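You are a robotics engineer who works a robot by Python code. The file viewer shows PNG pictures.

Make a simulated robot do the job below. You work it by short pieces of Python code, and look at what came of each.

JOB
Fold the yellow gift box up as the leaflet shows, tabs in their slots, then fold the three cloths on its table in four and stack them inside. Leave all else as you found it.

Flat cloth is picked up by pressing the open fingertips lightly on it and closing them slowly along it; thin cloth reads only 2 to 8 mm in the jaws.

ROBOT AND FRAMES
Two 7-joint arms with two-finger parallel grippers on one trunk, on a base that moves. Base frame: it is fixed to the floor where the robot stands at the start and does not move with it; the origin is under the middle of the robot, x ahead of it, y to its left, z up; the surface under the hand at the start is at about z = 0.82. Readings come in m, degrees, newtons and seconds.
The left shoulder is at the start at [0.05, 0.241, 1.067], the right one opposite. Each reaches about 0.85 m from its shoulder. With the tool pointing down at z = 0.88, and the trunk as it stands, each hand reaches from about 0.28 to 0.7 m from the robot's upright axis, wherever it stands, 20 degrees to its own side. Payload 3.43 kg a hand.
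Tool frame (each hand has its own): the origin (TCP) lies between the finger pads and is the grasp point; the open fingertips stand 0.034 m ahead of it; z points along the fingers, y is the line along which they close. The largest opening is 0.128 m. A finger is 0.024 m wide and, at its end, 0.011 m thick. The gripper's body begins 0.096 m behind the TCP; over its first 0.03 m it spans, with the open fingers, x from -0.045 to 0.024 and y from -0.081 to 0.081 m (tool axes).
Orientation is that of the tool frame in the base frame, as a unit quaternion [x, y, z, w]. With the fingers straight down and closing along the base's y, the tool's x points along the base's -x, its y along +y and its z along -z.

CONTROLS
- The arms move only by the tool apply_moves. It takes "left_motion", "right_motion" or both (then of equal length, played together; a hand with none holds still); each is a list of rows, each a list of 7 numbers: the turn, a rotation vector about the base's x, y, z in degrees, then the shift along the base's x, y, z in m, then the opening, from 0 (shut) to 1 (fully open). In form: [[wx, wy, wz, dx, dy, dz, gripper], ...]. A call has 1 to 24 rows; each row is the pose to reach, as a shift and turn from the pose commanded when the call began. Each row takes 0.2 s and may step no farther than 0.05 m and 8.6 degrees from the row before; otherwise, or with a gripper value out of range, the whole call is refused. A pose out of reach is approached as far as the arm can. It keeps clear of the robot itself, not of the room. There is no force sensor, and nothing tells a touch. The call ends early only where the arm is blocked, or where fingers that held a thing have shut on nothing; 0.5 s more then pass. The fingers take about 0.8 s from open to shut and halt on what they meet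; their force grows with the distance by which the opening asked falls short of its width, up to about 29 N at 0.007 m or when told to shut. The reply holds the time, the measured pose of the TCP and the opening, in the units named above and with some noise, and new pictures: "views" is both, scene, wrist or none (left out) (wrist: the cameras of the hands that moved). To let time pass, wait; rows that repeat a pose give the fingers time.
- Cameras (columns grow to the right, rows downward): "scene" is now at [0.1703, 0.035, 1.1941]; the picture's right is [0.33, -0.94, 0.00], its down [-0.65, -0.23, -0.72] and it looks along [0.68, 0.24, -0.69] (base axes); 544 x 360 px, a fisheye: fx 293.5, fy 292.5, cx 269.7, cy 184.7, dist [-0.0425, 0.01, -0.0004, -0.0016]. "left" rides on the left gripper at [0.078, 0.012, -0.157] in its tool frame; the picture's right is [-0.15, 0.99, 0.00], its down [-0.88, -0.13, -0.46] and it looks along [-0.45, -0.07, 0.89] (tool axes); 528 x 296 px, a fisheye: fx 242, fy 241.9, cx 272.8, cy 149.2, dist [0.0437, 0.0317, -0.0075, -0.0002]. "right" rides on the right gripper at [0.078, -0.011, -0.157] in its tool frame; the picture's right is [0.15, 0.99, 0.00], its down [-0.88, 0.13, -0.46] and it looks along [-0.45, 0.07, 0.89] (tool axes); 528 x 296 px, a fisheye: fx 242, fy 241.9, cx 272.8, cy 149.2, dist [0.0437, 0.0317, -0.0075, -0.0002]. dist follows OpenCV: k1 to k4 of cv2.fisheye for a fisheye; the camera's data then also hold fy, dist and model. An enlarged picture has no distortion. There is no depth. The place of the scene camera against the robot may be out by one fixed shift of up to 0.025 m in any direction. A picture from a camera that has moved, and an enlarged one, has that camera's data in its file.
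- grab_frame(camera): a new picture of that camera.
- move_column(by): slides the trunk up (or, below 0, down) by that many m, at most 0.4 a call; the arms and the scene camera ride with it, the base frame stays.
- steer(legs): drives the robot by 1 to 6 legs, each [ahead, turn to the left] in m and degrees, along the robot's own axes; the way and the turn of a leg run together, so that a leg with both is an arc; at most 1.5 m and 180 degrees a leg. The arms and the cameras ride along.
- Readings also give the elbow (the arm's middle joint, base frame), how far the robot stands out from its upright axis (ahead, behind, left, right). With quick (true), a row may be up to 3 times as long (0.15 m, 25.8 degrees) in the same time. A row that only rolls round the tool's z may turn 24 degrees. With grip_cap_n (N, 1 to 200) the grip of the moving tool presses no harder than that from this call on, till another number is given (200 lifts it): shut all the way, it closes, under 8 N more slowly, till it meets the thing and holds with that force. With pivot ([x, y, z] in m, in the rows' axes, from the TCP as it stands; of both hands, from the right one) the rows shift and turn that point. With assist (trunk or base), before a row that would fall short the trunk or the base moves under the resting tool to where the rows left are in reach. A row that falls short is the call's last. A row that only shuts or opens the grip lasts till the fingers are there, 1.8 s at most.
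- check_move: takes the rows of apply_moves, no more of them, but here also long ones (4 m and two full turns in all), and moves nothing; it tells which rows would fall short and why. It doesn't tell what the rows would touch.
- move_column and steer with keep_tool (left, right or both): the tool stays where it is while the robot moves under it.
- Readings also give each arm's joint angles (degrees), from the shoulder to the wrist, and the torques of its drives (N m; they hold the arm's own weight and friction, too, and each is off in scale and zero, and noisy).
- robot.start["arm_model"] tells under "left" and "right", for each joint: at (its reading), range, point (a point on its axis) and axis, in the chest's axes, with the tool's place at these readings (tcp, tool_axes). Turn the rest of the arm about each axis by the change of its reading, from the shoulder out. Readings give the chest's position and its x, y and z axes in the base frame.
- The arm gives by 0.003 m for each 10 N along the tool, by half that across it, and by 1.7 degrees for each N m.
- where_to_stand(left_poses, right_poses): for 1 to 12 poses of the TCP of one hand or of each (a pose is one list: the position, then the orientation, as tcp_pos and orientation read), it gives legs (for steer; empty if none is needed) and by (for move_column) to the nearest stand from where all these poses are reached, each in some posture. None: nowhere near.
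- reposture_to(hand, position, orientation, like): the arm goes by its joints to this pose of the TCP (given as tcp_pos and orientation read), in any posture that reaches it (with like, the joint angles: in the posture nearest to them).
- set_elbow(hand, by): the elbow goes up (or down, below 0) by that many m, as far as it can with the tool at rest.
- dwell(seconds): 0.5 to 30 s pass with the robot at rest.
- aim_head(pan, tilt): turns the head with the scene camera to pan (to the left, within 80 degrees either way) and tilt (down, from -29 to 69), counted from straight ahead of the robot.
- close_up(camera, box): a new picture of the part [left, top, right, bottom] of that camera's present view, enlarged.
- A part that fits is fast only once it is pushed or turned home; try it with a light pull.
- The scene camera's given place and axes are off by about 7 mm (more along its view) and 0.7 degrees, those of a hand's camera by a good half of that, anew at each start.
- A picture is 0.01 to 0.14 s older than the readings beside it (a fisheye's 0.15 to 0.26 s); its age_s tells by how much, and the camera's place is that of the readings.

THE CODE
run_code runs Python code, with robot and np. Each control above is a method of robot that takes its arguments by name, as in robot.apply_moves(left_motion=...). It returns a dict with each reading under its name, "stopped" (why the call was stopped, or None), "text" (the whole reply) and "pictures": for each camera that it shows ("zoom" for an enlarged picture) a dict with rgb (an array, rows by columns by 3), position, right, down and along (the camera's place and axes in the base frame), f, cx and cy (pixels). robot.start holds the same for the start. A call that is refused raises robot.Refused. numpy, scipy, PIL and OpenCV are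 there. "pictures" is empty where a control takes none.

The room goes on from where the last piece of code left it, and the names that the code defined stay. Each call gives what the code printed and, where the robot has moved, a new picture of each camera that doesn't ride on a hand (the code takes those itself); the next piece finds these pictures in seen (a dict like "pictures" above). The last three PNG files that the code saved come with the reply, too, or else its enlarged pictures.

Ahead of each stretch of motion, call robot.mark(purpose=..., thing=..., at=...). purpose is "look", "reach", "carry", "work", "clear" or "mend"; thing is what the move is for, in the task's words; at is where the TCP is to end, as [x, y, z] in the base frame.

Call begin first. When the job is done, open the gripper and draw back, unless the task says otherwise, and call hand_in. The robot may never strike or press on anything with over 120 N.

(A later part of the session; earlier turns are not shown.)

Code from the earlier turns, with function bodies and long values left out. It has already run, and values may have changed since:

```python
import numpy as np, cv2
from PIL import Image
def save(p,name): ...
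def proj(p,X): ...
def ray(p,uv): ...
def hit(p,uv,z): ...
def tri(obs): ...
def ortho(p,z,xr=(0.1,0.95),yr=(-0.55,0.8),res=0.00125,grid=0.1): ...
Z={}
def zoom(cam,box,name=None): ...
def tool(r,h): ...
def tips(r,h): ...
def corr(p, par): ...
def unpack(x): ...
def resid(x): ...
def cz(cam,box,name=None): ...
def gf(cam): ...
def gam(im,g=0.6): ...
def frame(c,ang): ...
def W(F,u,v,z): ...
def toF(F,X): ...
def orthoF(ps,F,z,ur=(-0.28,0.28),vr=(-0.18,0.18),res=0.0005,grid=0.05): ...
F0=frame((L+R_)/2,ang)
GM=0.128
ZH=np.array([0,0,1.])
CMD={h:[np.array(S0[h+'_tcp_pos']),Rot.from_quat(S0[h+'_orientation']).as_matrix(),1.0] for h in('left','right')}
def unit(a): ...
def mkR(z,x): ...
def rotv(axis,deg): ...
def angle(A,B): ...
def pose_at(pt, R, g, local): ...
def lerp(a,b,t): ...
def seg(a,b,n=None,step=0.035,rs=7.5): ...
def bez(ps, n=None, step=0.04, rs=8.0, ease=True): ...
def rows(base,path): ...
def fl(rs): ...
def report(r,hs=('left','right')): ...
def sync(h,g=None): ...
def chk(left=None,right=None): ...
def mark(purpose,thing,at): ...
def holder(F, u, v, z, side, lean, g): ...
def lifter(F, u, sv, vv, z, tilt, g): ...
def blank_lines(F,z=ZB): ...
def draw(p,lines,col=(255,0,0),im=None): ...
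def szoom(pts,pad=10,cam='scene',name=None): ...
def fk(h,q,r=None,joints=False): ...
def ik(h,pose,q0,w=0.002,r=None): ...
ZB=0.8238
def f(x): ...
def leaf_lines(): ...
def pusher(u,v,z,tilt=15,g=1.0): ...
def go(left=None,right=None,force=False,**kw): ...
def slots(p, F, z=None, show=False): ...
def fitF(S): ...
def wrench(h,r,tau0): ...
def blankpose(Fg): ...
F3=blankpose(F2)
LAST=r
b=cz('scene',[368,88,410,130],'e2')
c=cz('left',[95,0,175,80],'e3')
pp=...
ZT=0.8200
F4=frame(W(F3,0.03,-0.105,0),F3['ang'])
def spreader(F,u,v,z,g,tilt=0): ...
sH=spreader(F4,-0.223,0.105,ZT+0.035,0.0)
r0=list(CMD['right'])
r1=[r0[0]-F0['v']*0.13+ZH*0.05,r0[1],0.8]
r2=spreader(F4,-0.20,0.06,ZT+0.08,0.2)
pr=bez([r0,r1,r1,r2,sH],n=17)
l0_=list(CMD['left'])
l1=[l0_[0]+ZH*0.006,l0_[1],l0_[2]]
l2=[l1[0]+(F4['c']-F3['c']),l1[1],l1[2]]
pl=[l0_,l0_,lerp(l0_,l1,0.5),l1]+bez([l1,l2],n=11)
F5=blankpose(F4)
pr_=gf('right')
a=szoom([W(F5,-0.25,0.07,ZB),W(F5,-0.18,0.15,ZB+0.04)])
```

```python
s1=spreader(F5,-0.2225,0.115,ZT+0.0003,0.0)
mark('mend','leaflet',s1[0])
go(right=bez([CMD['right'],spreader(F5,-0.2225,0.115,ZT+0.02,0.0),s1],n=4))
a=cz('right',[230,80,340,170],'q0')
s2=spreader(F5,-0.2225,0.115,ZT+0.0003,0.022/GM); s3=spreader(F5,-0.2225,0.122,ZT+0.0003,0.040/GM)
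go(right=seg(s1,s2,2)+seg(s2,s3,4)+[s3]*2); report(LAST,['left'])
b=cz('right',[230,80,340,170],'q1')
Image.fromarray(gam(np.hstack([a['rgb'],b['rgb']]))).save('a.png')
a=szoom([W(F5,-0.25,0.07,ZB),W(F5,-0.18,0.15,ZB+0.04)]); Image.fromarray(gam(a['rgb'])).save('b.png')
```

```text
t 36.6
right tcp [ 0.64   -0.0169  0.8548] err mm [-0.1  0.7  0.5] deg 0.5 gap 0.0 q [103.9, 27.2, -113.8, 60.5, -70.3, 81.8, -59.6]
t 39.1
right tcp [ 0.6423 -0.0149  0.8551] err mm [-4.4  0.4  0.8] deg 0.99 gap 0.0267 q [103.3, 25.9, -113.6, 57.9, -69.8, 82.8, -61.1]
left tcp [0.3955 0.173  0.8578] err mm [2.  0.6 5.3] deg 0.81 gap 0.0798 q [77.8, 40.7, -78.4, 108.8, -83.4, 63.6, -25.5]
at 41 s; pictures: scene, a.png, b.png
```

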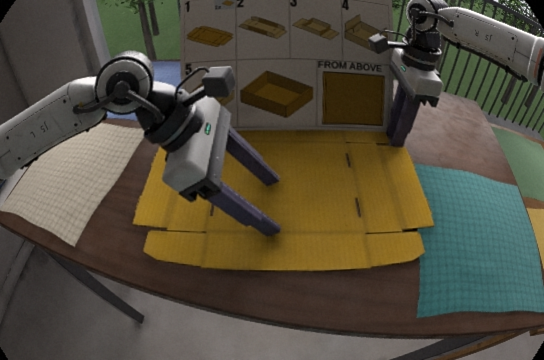

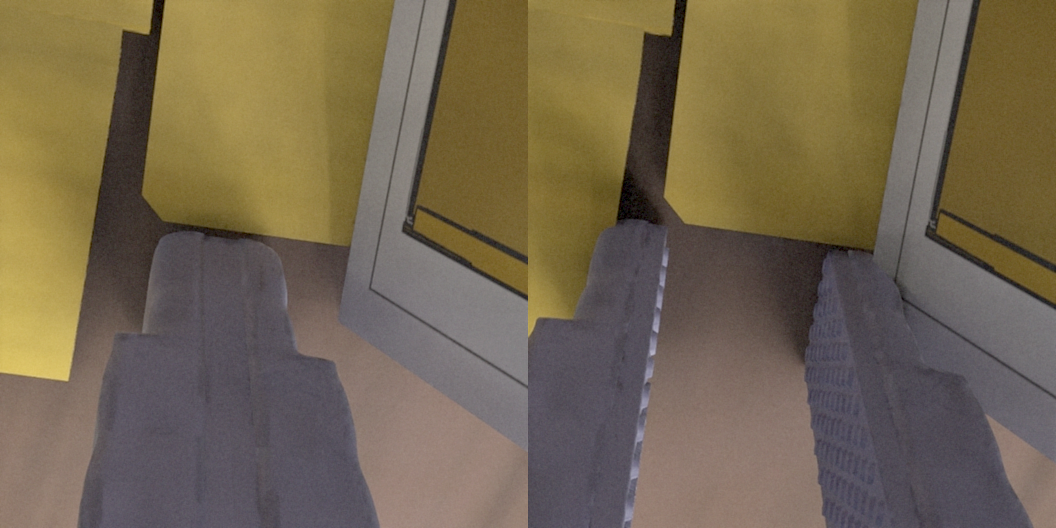

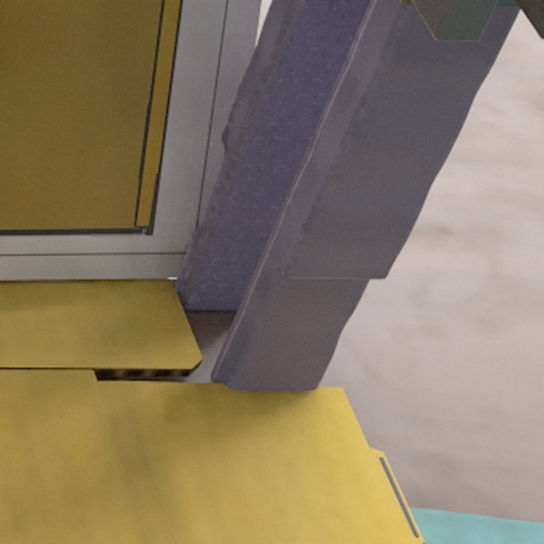

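```python
def avgzoom(cam,box,n=3):
    ps=[cz(cam,box) for _ in range(n)]; p=ps[0]; p['rgb']=np.mean([q['rgb'] for q in ps],0).astype(np.uint8); return p
A0=avgzoom('right',[250,70,338,158]); g0=LAST['right_finger_gap']
r=robot.dwell(seconds=20); LAST=r; report(r)
A1=avgzoom('right',[250,70,338,158])
Image.fromarray(gam(np.hstack([A0['rgb'],A1['rgb']]))).save('a.png')
```

```text
left tcp [0.3955 0.173  0.8578] err mm [2.  0.6 5.3] deg 0.81 gap 0.0798 q [77.8, 40.8, -78.4, 108.9, -83.5, 63.6, -25.4]
right tcp [ 0.6432 -0.0144  0.855 ] err mm [-3.5  0.9  0.7] deg 0.9 gap 0.0274 q [103.3, 25.9, -113.6, 57.8, -69.8, 82.7, -61.2]
at 65 s; pictures: scene, a.png
```

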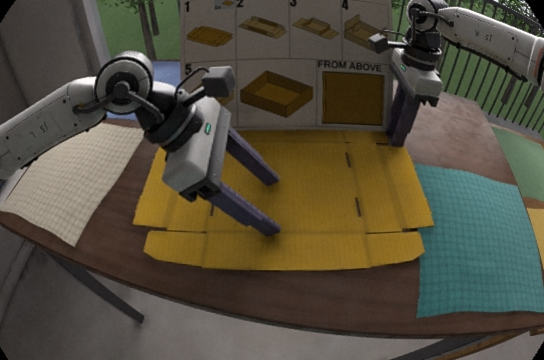

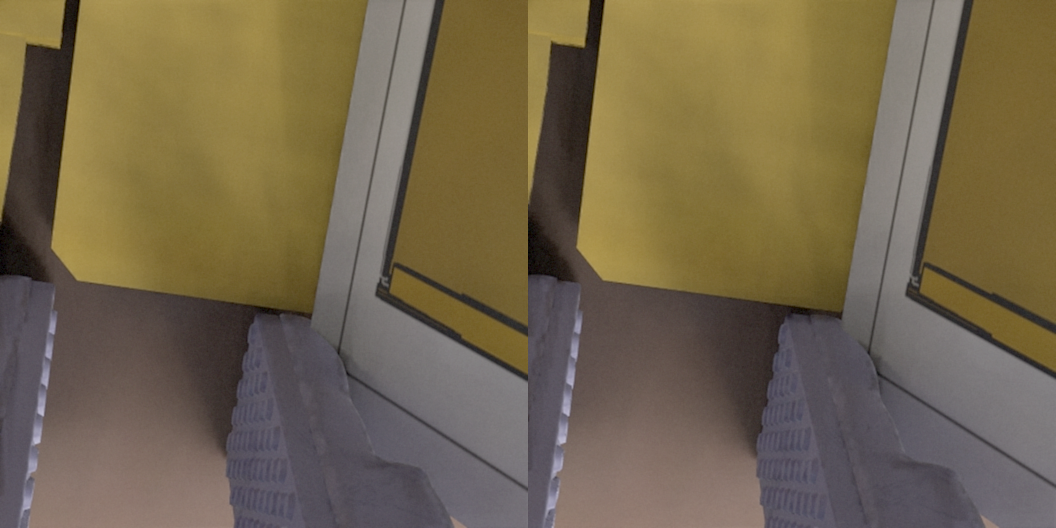

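```python
import time
t0=time.time()
r=robot.dwell(seconds=30); LAST=r; report(r); print(time.time()-t0, r['t'])
A2=avgzoom('right',[250,70,338,158],1)
Image.fromarray(gam(np.hstack([A0['rgb'],A2['rgb']]))).save('a.png')
a=szoom([W(F5,0.26,0.05,ZB),W(F5,0.15,0.17,ZB+0.02)]); Image.fromarray(gam(a['rgb'])).save('b.png')
```

```text
left tcp [0.3944 0.1733 0.8577] err mm [0.9 0.9 5.2] deg 0.69 gap 0.08 q [77.8, 40.8, -78.4, 109.0, -83.4, 63.7, -25.3]
right tcp [ 0.6453 -0.0138  0.8549] err mm [-1.4  1.5  0.6] deg 1.4 gap 0.0283 q [103.3, 25.9, -113.6, 57.8, -69.9, 82.2, -59.9]
58.708759784698486 97.2
at 99 s; pictures: scene, a.png, b.png
```

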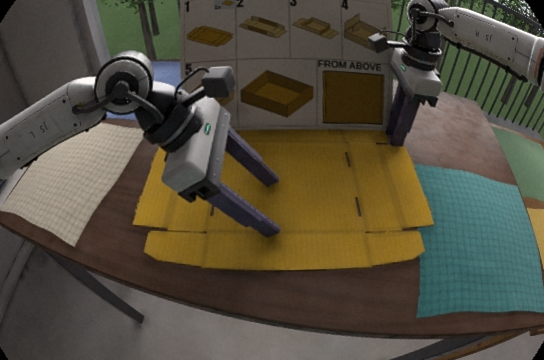

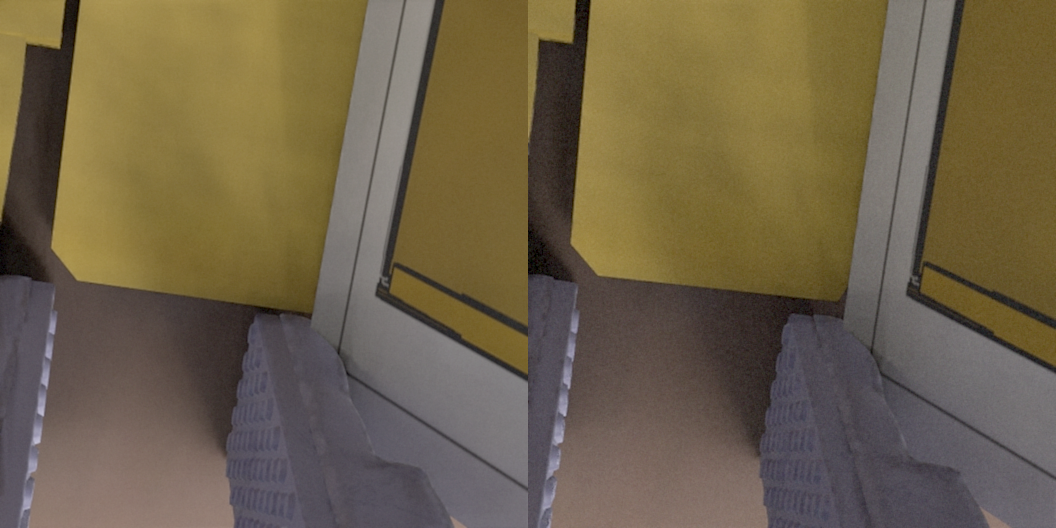

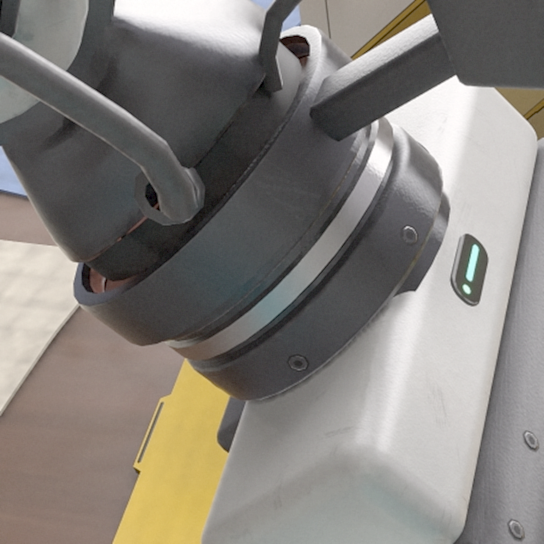

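```python
report(LAST)
def screw(F,cu,cv,z,beta,delta,g):
    # left hand; e runs from the near (outer) finger to the far (inner) one; z is the height of the middle of the fingertips
    b=np.radians(beta); d=np.radians(delta)
    e=-np.sin(b)*F['u']+np.cos(b)*F['v']; w=np.cos(b)*F['u']+np.sin(b)*F['v']
    R=mkR(-np.cos(d)*ZH+np.sin(d)*e,-w)
    return pose_at(W(F,cu,cv,z),R,g/GM,[0,0,0.034])
lH=screw(F5,0.196,0.105,ZT+0.035,86,9,0.038)
c0=list(CMD['left']); c1=[c0[0]+ZH*0.06,c0[1],c0[2]]; c2=screw(F5,0.19,0.04,ZT+0.08,86,9,0.038)
mark('mend','leaflet',lH[0])
go(left=bez([c0,c1,c2,lH])); report(LAST,['right'])
F5=blankpose(F5)
pl_=gf('left'); Image.fromarray(cv2.resize(draw(pl_,blank_lines(F5)),None,fx=2,fy=2,interpolation=cv2.INTER_CUBIC)).save('a.png')
a=szoom([W(F5,0.25,0.07,ZB),W(F5,0.15,0.15,ZB+0.04)],name='lc'); Image.fromarray(draw(a,blank_lines(F5))).save('b.png')
```

```text
left tcp [0.3944 0.1733 0.8577] err mm [0.9 0.9 5.2] deg 0.69 gap 0.08 q [77.8, 40.8, -78.4, 109.0, -83.4, 63.7, -25.3]
right tcp [ 0.6453 -0.0138  0.8549] err mm [-1.4  1.5  0.6] deg 1.4 gap 0.0283 q [103.3, 25.9, -113.6, 57.8, -69.9, 82.2, -59.9]
t 102.7
left tcp [0.4893 0.3789 0.8889] err mm [-0.2  0.2  0.3] deg 0.31 gap 0.0384 q [90.7, 28.4, -80.0, 62.7, -87.2, 94.2, -141.8]
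right tcp [ 0.647  -0.0146  0.8548] err mm [0.3 0.7 0.5] deg 0.87 gap 0.0283 q [104.3, 25.6, -115.5, 57.8, -68.6, 81.4, -60.7]
[(1, 1), (1, -1), (-1, 1), (-1, -1)] [0.4583 0.1524 0.    ] [ 0.0372 -0.1003  0.    ] 20.72 0.0006
at 106 s; pictures: scene, a.png, b.png
```

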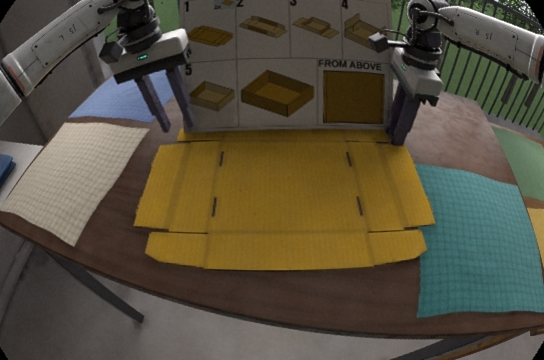

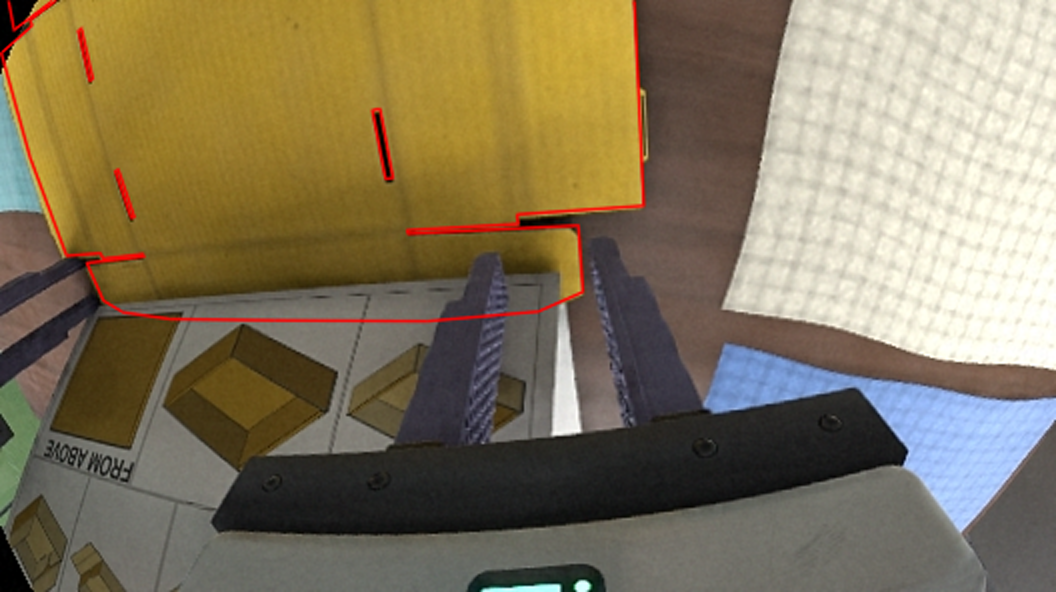

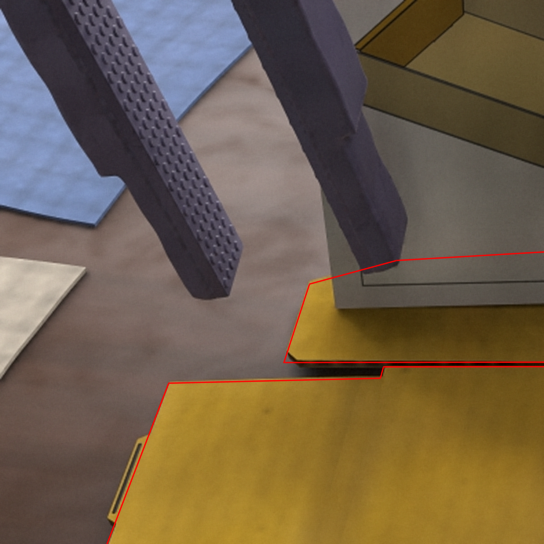

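```python
a=cz('left',[255,95,330,170],'lz')
Image.fromarray(cv2.resize(gam(a['rgb'],0.8),None,fx=2,fy=2,interpolation=cv2.INTER_CUBIC)).save('a.png')
print('camera',toF(F5,a['position']))
print('board corner',toF(F5,hit(Z['lc'],(335,308),0.8255)),'end flap corner',toF(F5,hit(Z['lc'],(168,381),0.824)))
```

```text
camera [0.23323582 0.02303838 1.0472054 ]
board corner [0.19561801 0.12234293 0.8255    ] end flap corner [0.23893956 0.0911674  0.824     ]
at 108 s; pictures: a.png
```

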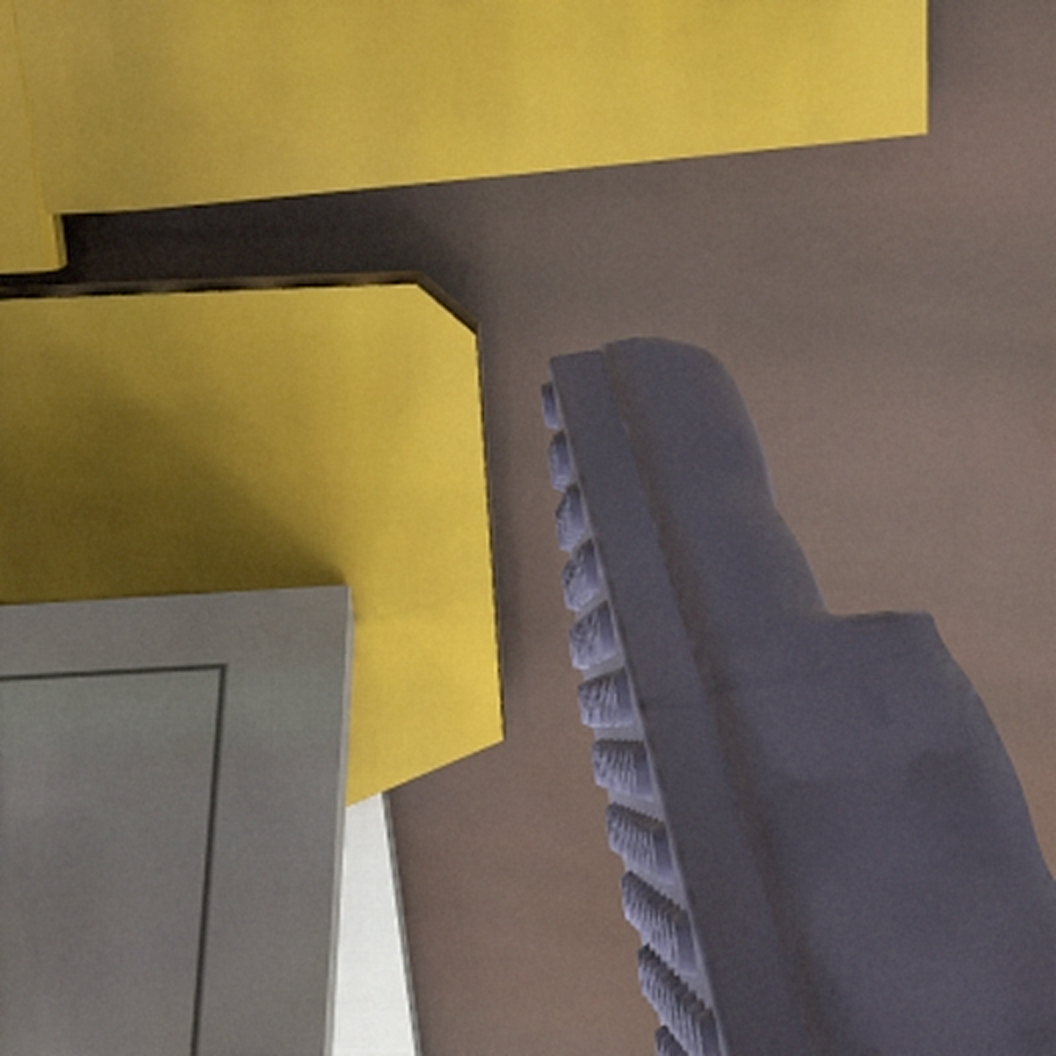

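```python
LS=dict(cu=0.196,cv=0.108,z=ZT+0.0035,beta=87,delta=9,g=0.038)
def lpose(): return screw(F5,LS['cu'],LS['cv'],LS['z'],LS['beta'],LS['delta'],LS['g'])
tl_free=np.array(LAST['left_joint torques'])
mark('mend','leaflet',lpose()[0])
go(left=bez([CMD['left'],screw(F5,0.196,0.108,ZT+0.02,87,9,0.038),lpose()],n=4)); print(LAST['left_joint torques'],tl_free)
LS.update(z=ZT-0.003,beta=76)
go(left=seg(CMD['left'],lpose(),4)); print(LAST['left_joint torques'],wrench('left',LAST,tl_free).round(1)); report(LAST,['right'])
a=cz('left',[225,95,330,185],'lz'); b=szoom([W(F5,0.25,0.07,ZB),W(F5,0.15,0.15,ZB+0.04)])
Image.fromarray(gam(np.hstack([a['rgb'],b['rgb'][:528]]),0.8)).save('a.png')
```

```text
t 109.4
left tcp [0.4879 0.3785 0.8581] err mm [ 0.  -0.3  1. ] deg 0.21 gap 0.0382 q [87.7, 29.3, -80.7, 64.4, -88.4, 91.0, -141.4]
[15.22, -0.18, 4.86, 0.88, 0.1, -0.07, 0.04] [16.27 -0.08  5.38  0.92  0.02 -0.14  0.04]
t 110.9
left tcp [0.489  0.3812 0.8584] err mm [2.  2.9 7.8] deg 1.13 gap 0.038 q [87.5, 30.9, -80.7, 67.5, -90.0, 89.0, -129.8]
[7.29, -1.79, 1.8, 2.08, 1.52, 0.84, 0.51] [ 3.8  5.7 12.3]
right tcp [ 0.6469 -0.0144  0.8548] err mm [0.2 0.9 0.5] deg 1.03 gap 0.0285 q [104.2, 25.6, -115.5, 57.7, -68.6, 81.3, -60.6]
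at 112 s; pictures: scene, a.png
```

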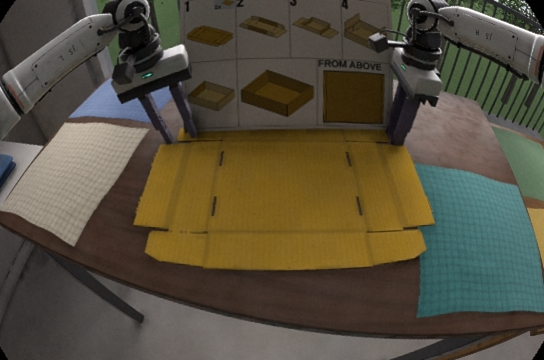

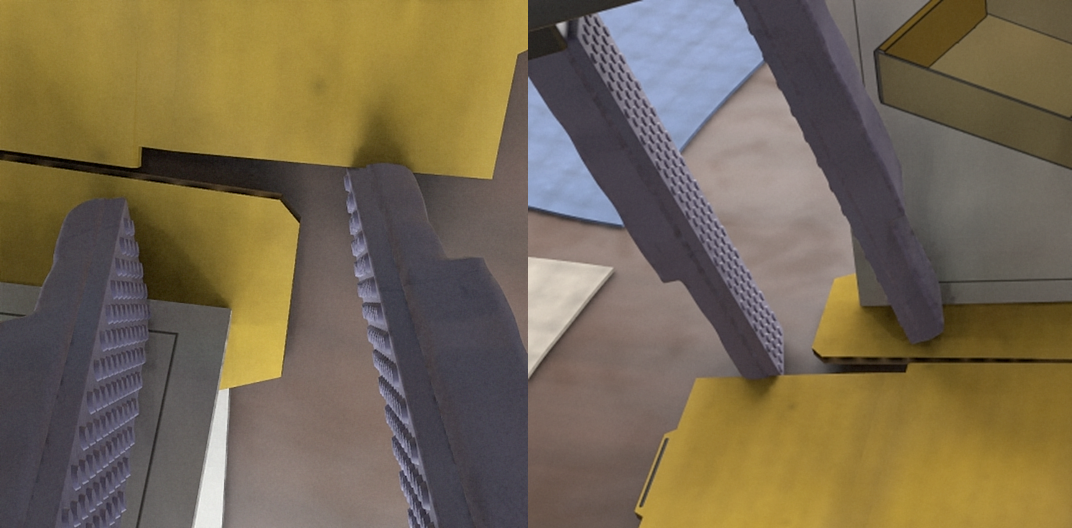

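```python
def lstate():
    p,R=tool(LAST,'left'); t=toF(F5,p+R@np.array([0,0,0.034])); w=-R[:,0]
    beta=np.degrees(np.arctan2(w@F5['v'],w@F5['u'])); g=LAST['left_finger_gap']
    dv=(g+0.018)*np.cos(np.radians(beta))+0.024*np.sin(np.radians(beta))
    return t,beta,g,dv
def rstate():
    p,R=tool(LAST,'right'); return toF(F5,p+R@np.array([0,0,0.034])),LAST['right_finger_gap']
def status():
    t,b,g,dv=lstate(); tr,gr=rstate()
    print('t',LAST['t'],'L tip',t.round(4),'beta %.1f/%.1f g %.4f dv %.4f tau7 %.2f'%(b,LS['beta'],g,dv,LAST['left_joint torques'][6]),'F',wrench('left',LAST,tl_free).round(0),'| R tip',tr.round(4),'gap',gr,'tau7',LAST['right_joint torques'][6])
status()
LS.update(z=ZT-0.010,beta=70.5,cv=0.1095,cu=0.197)
go(left=seg(CMD['left'],lpose(),4),quiet=True); status()
def corners(name='a.png'):
    a=cz('left',[215,95,325,190]); b=cz('right',[215,70,365,190])
    Image.fromarray(gam(np.hstack([a['rgb'],b['rgb']]),0.75)).save(name)
corners('a.png')
LAST=robot.dwell(seconds=15); status(); corners('b.png')
```

```text
t 110.9 L tip [0.1981 0.1114 0.8248] beta 76.6/76.0 g 0.0380 dv 0.0363 tau7 0.51 F [ 4.  6. 12.] | R tip [-0.2227  0.1172  0.8208] gap 0.0285 tau7 -0.39
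t 115.6 L tip [0.1993 0.1116 0.8253] beta 73.3/70.5 g 0.0370 dv 0.0388 tau7 1.65 F [-3.  6. 23.] | R tip [-0.223   0.1175  0.8207] gap 0.0288 tau7 -0.28
t 132.0 L tip [0.1984 0.111  0.8253] beta 73.3/70.5 g 0.0370 dv 0.0388 tau7 1.49 F [-3.  4. 23.] | R tip [-0.224   0.1172  0.8207] gap 0.029 tau7 -0.21
at 133 s; pictures: scene, a.png, b.png
```

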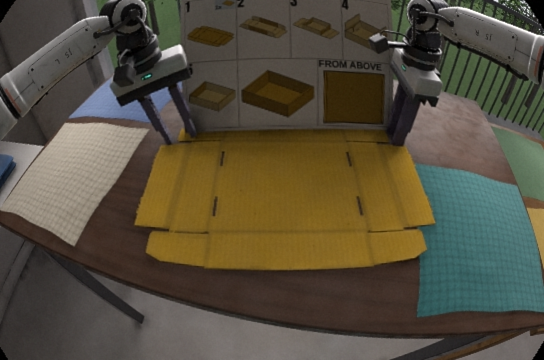

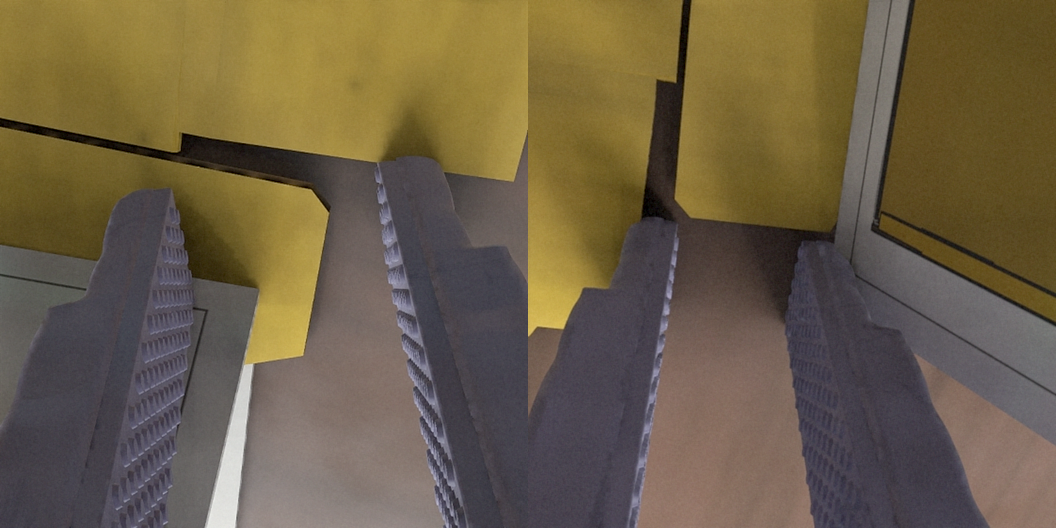

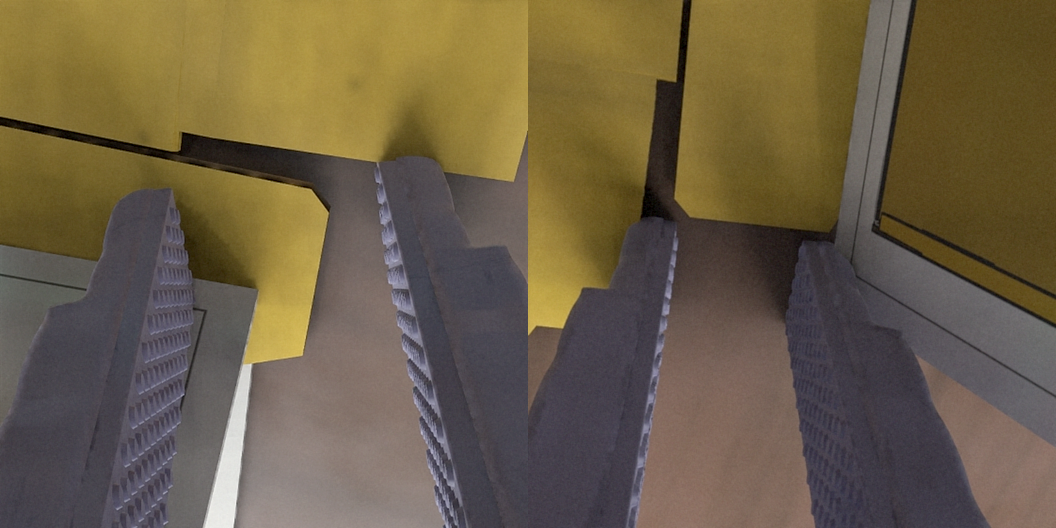

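```python
def retwist(dbeta=4.6,du=0.047):
    t,b,g,dv=lstate()
    D=np.sqrt(du**2+dv**2-0.024**2); gn=D-0.018
    if gn-LS['g']>0.0025:
        LS['g']=gn+0.001; bn=np.degrees(np.arctan2(du,dv)+np.arctan2(0.024,D))
    else: bn=b
    LS['beta']=bn-dbeta
def cycle(n,waits=2,rg=None,dbeta=4.6):
    global LAST
    for i in range(n):
        retwist(dbeta)
        R=None
        if rg is not None and abs(CMD['right'][2]-rg/GM)>1e-4: R=[[CMD['right'][0],CMD['right'][1],rg/GM]]
        go(left=seg(CMD['left'],lpose(),2),right=R,quiet=True)
        for k in range(waits): LAST=robot.dwell(seconds=30)
        status(); t,b,g,dv=lstate()
        if t[2]>0.8275 or LAST['left_joint torques'][6]<0.7 or abs(t[0]-LS['cu'])>0.007: print('check'); break
LS.update(z=ZT-0.014)
t0=time.time(); cycle(2,rg=0.053); print(time.time()-t0); corners()
```

```text
t 196.5 L tip [0.1981 0.1111 0.8253] beta 71.5/68.7 g 0.0366 dv 0.0401 tau7 1.51 F [-4.  5. 28.] | R tip [-0.2253  0.1164  0.8209] gap 0.0299 tau7 -0.13
t 258.1 L tip [0.1981 0.1111 0.8252] beta 69.7/66.9 g 0.0361 dv 0.0413 tau7 1.47 F [-3.  5. 28.] | R tip [-0.2261  0.1165  0.8209] gap 0.0308 tau7 0.0
227.0778398513794
at 259 s; pictures: scene, a.png
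```

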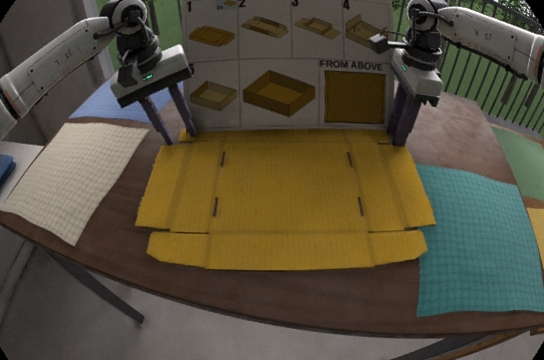

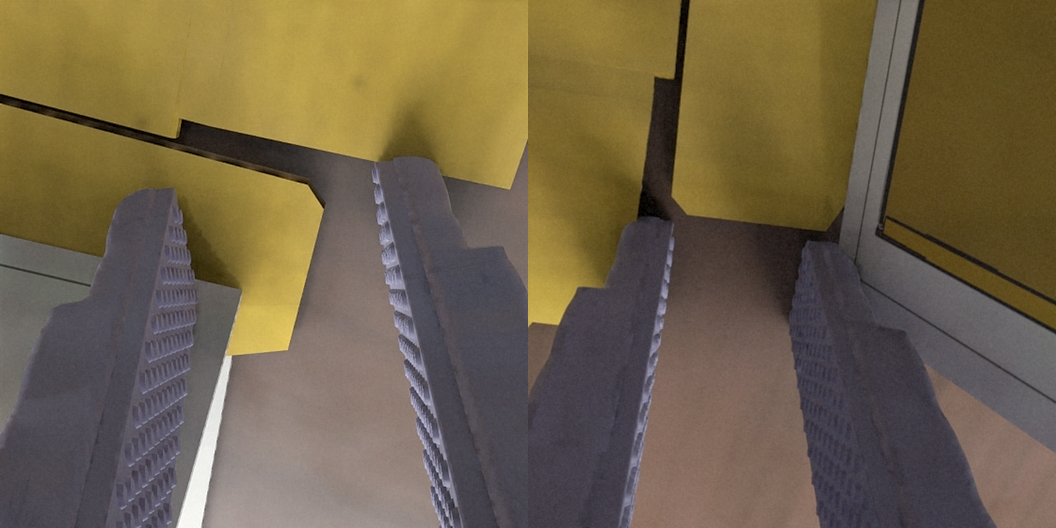

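```python
LS.update(cu=0.2005)
t0=time.time(); cycle(3,dbeta=5.4); print(time.time()-t0); corners()
```

```text
t 322.5 L tip [0.1993 0.1115 0.8253] beta 66.9/64.3 g 0.0352 dv 0.0429 tau7 1.30 F [-1.  3. 27.] | R tip [-0.2263  0.1166  0.8208] gap 0.0317 tau7 -0.03
t 384.4 L tip [0.1979 0.1121 0.8257] beta 66.8/64.3 g 0.0384 dv 0.0443 tau7 1.28 F [-1.  1. 29.] | R tip [-0.2263  0.1166  0.8209] gap 0.0329 tau7 -0.05
t 446.1 L tip [0.1991 0.1125 0.8257] beta 63.8/61.4 g 0.0382 dv 0.0463 tau7 1.22 F [-0.  3. 29.] | R tip [-0.2263  0.1167  0.8209] gap 0.0338 tau7 -0.01
337.06731605529785
at 447 s; pictures: scene, a.png
```

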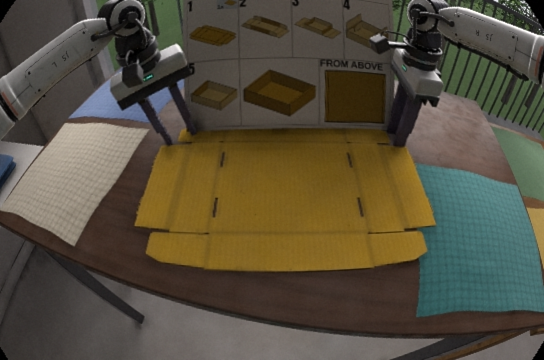

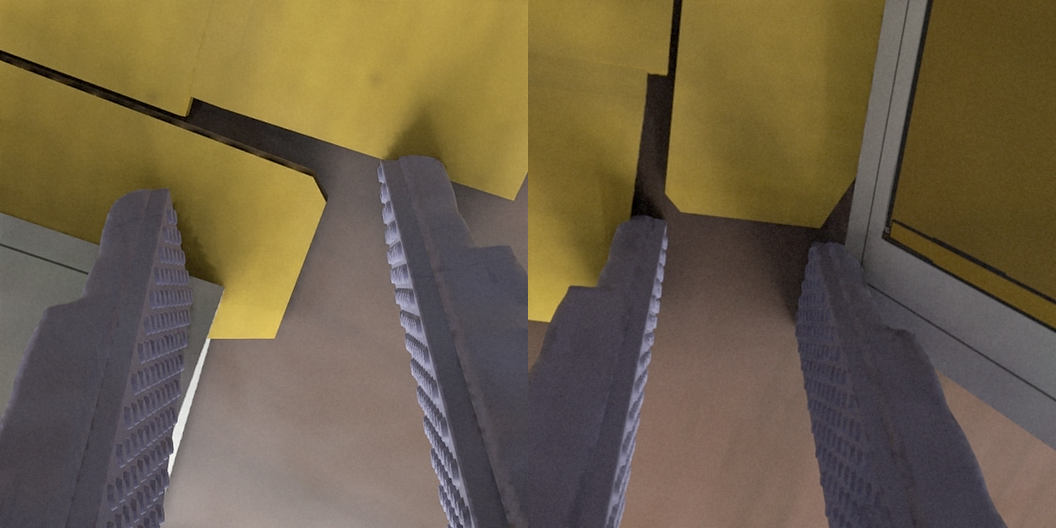

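```python
def retwist(dbeta=4.6,du=0.047):
    t,b,g,dv=lstate()
    D=np.sqrt(du**2+dv**2-0.024**2); gn=D-0.018
    if gn-g>0.0032:
        LS['g']+=gn-g; bn=np.degrees(np.arctan2(du,dv)+np.arctan2(0.024,D))
    else: bn=b
    LS['beta']=bn-dbeta
t0=time.time(); cycle(3,dbeta=5.6); print(time.time()-t0); corners()
```

```text
t 510.7 L tip [0.1972 0.1132 0.8262] beta 63.5/61.1 g 0.0430 dv 0.0487 tau7 1.29 F [ 1.  0. 29.] | R tip [-0.2262  0.1168  0.8209] gap 0.0352 tau7 0.0
t 572.0 L tip [0.1962 0.1137 0.8325] beta 63.1/57.9 g 0.0430 dv 0.0490 tau7 2.75 F [ 1.  1. 37.] | R tip [-0.2257  0.1174  0.8222] gap 0.0522 tau7 0.08
check
238.3434543609619
at 572 s; pictures: scene, a.png
```

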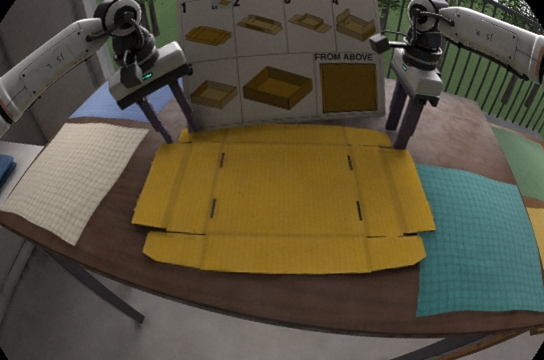

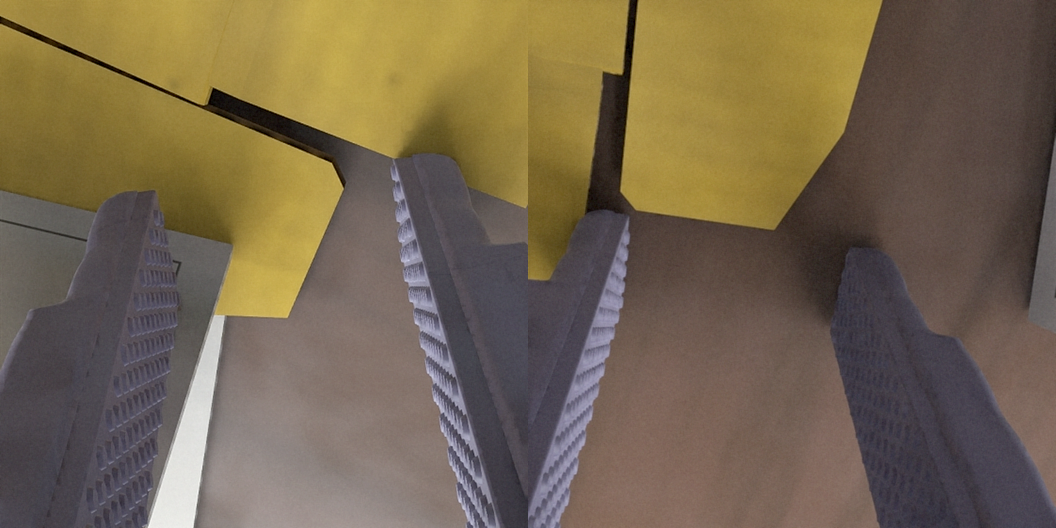

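```python
report(LAST); status(); print(LS)
F6=blankpose(F5)
a=szoom([W(F6,0.26,0.05,ZB),W(F6,0.05,0.19,ZB+0.04)],name='u1'); b=szoom([W(F6,-0.26,0.05,ZB),W(F6,-0.05,0.22,ZB+0.04)],name='u2')
Image.fromarray(gam(np.hstack([draw(a,blank_lines(F6)),draw(b,blank_lines(F6))]),0.8)).save('a.png')
pl_=gf('left'); pr_=gf('right')
Image.fromarray(cv2.resize(np.vstack([pl_['rgb'],pr_['rgb']]),None,fx=2,fy=2,interpolation=cv2.INTER_CUBIC)).save('b.png')
c=szoom([W(F6,0.26,-0.17,ZB),W(F6,-0.26,-0.17,ZB),W(F6,0,0.3,ZB+0.2)]); Image.fromarray(cv2.resize(draw(c,leaf_lines()),None,fx=1.6,fy=1.6,interpolation=cv2.INTER_CUBIC)).save('c.png')
```

```text
left tcp [0.4886 0.3797 0.8656] err mm [ 3.  -2.2 26. ] deg 7.11 gap 0.043 q [87.0, 34.7, -80.0, 74.8, -92.4, 84.8, -113.3]
right tcp [ 0.6477 -0.0171  0.8562] err mm [ 1.  -1.8  1.9] deg 0.65 gap 0.0522 q [104.3, 25.7, -115.6, 57.9, -69.1, 81.0, -61.3]
t 572.0 L tip [0.1962 0.1137 0.8325] beta 63.1/57.9 g 0.0430 dv 0.0490 tau7 2.75 F [ 1.  1. 37.] | R tip [-0.2257  0.1174  0.8222] gap 0.0522 tau7 0.08
{'cu': 0.2005, 'cv': 0.1095, 'z': 0.8059999999999999, 'beta': np.float64(57.88754884433478), 'delta': 9, 'g': np.float64(0.04723037499618997)}
[(1, 1), (1, -1), (-1, 1), (-1, -1)] [0.4525 0.15   0.    ] [ 0.037  -0.1066  0.    ] 19.21 0.0005
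at 572 s; pictures: a.png, b.png, c.png
```

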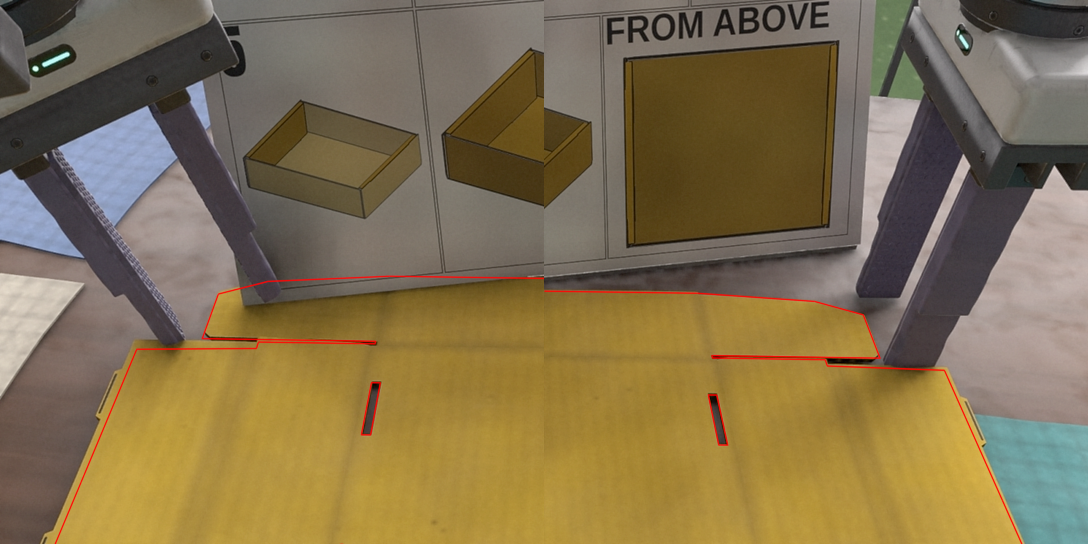

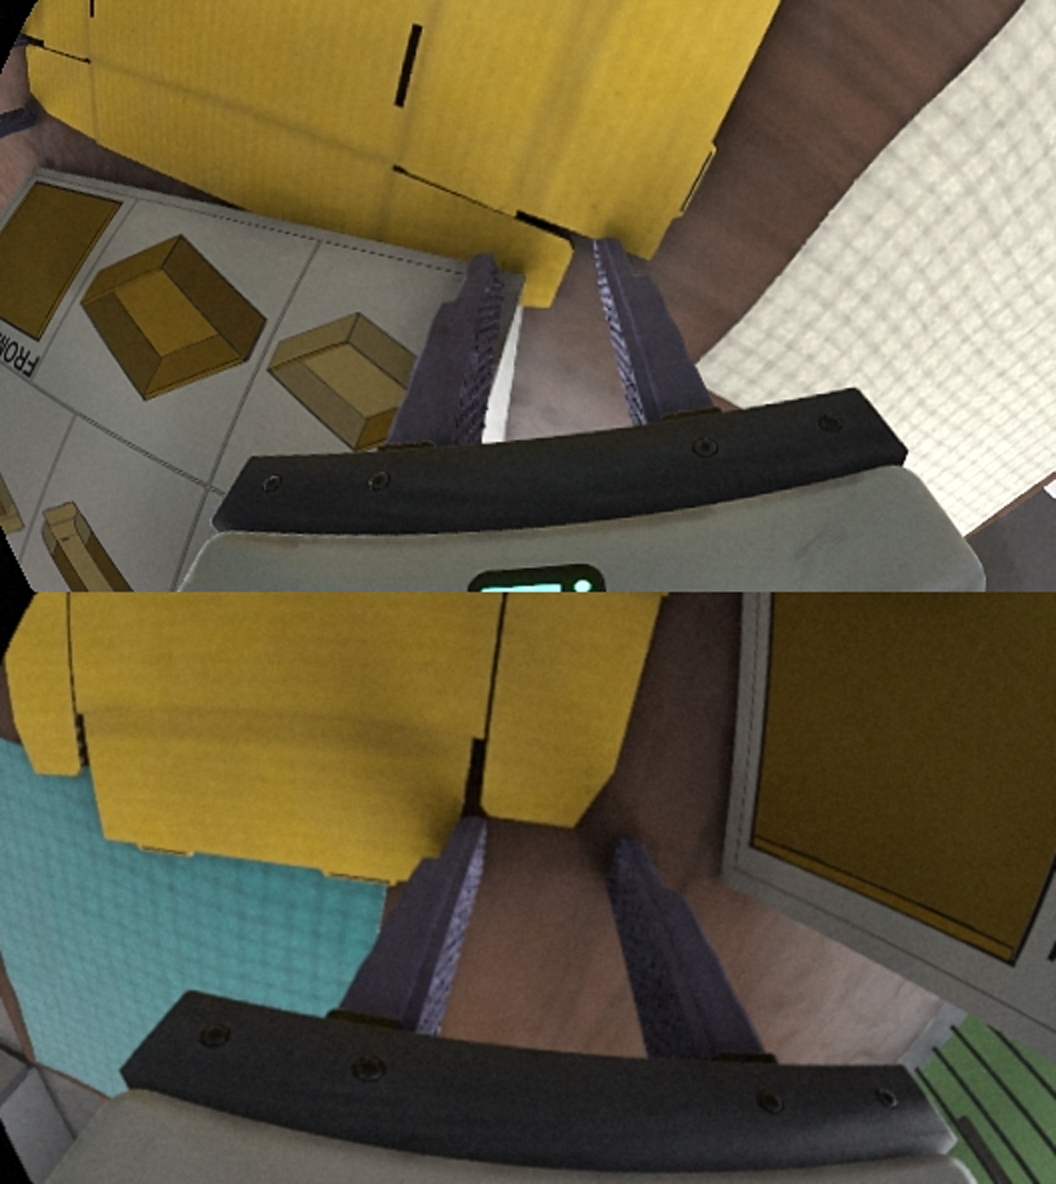

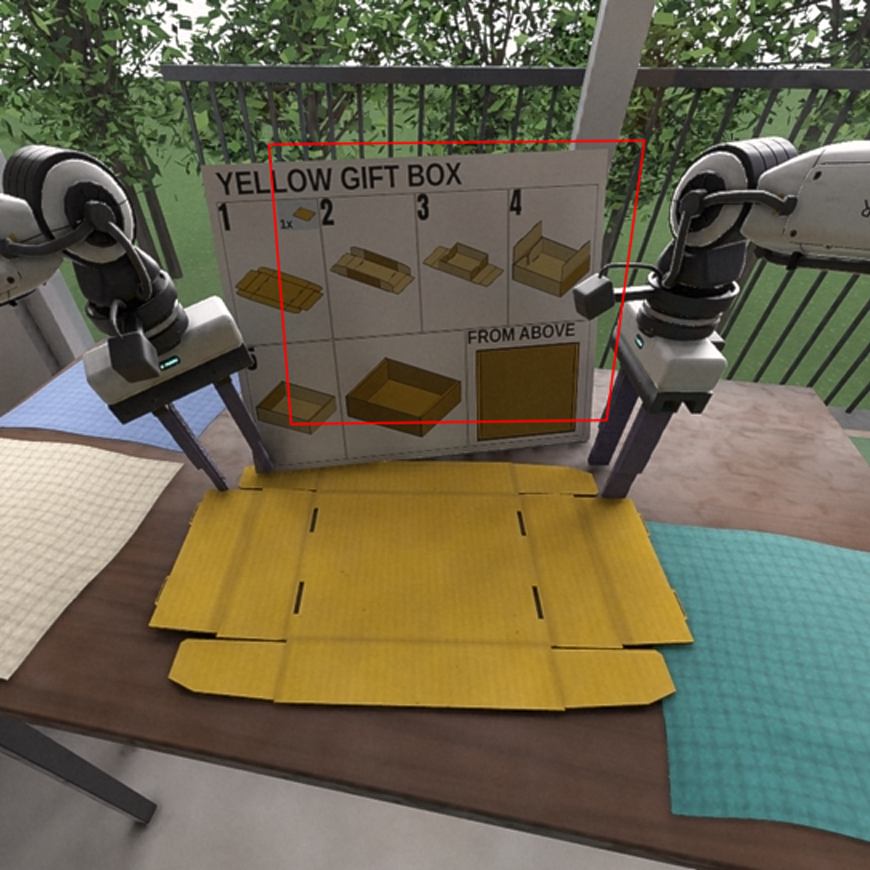

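```python
BRc=hit(Z['u2'],(317,245),0.8255); BLc=hit(Z['u1'],(245,305),0.8255); print(toF(F6,BLc),toF(F6,BRc))
LS.update(z=ZT-0.002,beta=76,g=0.040,cu=0.199,cv=0.107)
mark('mend','leaflet',lpose()[0])
go(left=seg(CMD['left'],lpose(),5),quiet=True); status(); report(LAST)
F6=blankpose(F6)
a=szoom([W(F6,0.26,0.05,ZB),W(F6,0.05,0.19,ZB+0.04)],name='u1'); b=szoom([W(F6,-0.26,0.05,ZB),W(F6,-0.05,0.22,ZB+0.04)],name='u2')
Image.fromarray(gam(np.hstack([draw(a,blank_lines(F6)),draw(b,blank_lines(F6))]),0.8)).save('a.png')
corners('b.png')
```

```text
[0.18911135 0.12479705 0.8255    ] [-0.22097239  0.19990397  0.8255    ]
t 573.3 L tip [0.1939 0.1084 0.8251] beta 76.1/76.0 g 0.0391 dv 0.0370 tau7 -0.02 F [ 5. -6.  8.] | R tip [-0.2237  0.1166  0.8208] gap 0.0529 tau7 -0.05
left tcp [0.4879 0.3769 0.8586] err mm [ 2.9 -3.9  7. ] deg 0.74 gap 0.0391 q [87.3, 30.9, -80.2, 67.4, -89.1, 89.3, -129.3]
right tcp [ 0.6466 -0.0155  0.8548] err mm [-0.1 -0.2  0.5] deg 0.3 gap 0.0529 q [104.3, 25.7, -115.5, 58.1, -68.8, 81.3, -61.1]
[(1, 1), (1, -1), (-1, 1), (-1, -1)] [0.4507 0.1496 0.    ] [ 0.0372 -0.1084  0.    ] 19.23 0.0006
at 573 s; pictures: scene, a.png, b.png
```

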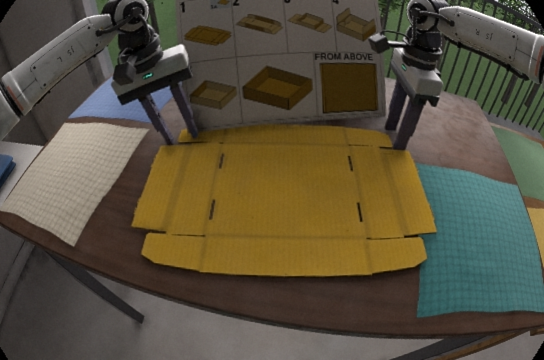

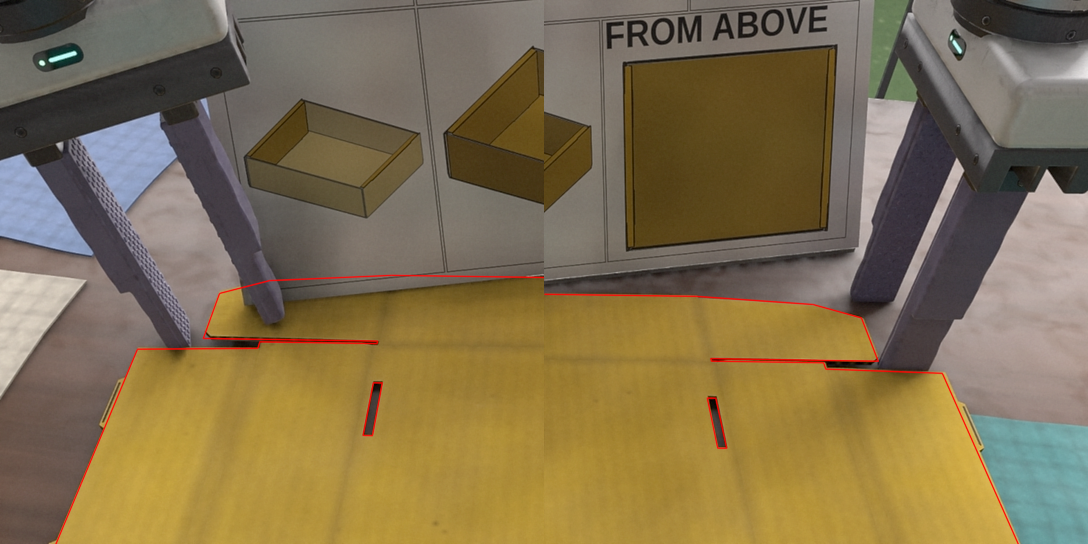

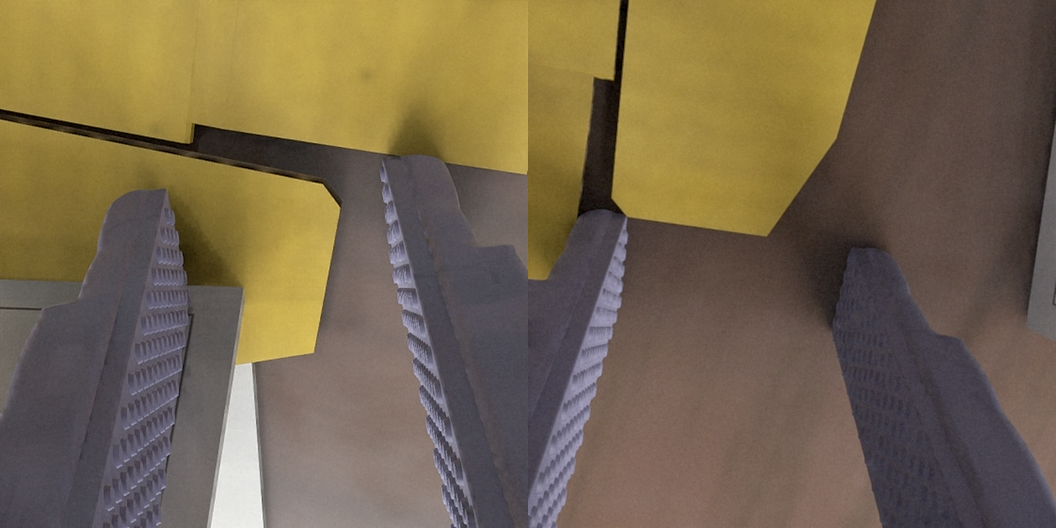

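```python
p,R=tool(LAST,'right'); print(toF(F6,p))
sR=[CMD['right'][0]+F6['v']*0.0165,CMD['right'][1],0.086/GM]
mark('mend','leaflet',lpose()[0])
LS.update(z=ZT-0.013,beta=70,cu=0.197,cv=0.108)
go(left=[CMD['left']]*3+seg(CMD['left'],lpose(),5),right=seg(CMD['right'],sR,4),quiet=True); status()
LAST=robot.dwell(seconds=30); status()
cycle(3,waits=1,dbeta=5.0); corners()
```

```text
[-0.22038207  0.13057667  0.8548    ]
t 575.1 L tip [0.195  0.11   0.8254] beta 72.3/70.0 g 0.0398 dv 0.0404 tau7 1.39 F [ 0.  1. 26.] | R tip [-0.2235  0.1327  0.8211] gap 0.0856 tau7 0.04
t 605.1 L tip [0.1948 0.11   0.8253] beta 72.3/70.0 g 0.0398 dv 0.0404 tau7 1.09 F [-0.  1. 26.] | R tip [-0.2236  0.1326  0.8212] gap 0.0856 tau7 -0.03
t 635.8 L tip [0.1954 0.1104 0.8258] beta 70.4/67.3 g 0.0396 dv 0.0419 tau7 1.59 F [-1.  2. 28.] | R tip [-0.2237  0.1333  0.8216] gap 0.0853 tau7 -0.04
t 666.3 L tip [0.1958 0.1105 0.8258] beta 68.8/65.4 g 0.0393 dv 0.0431 tau7 1.61 F [-1.  2. 28.] | R tip [-0.2239  0.1338  0.8217] gap 0.0851 tau7 -0.02
t 697.0 L tip [0.196  0.1102 0.8256] beta 67.1/63.8 g 0.0391 dv 0.0443 tau7 1.63 F [-0.  3. 27.] | R tip [-0.2243  0.1342  0.8219] gap 0.0851 tau7 -0.01
at 697 s; pictures: scene, a.png
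```

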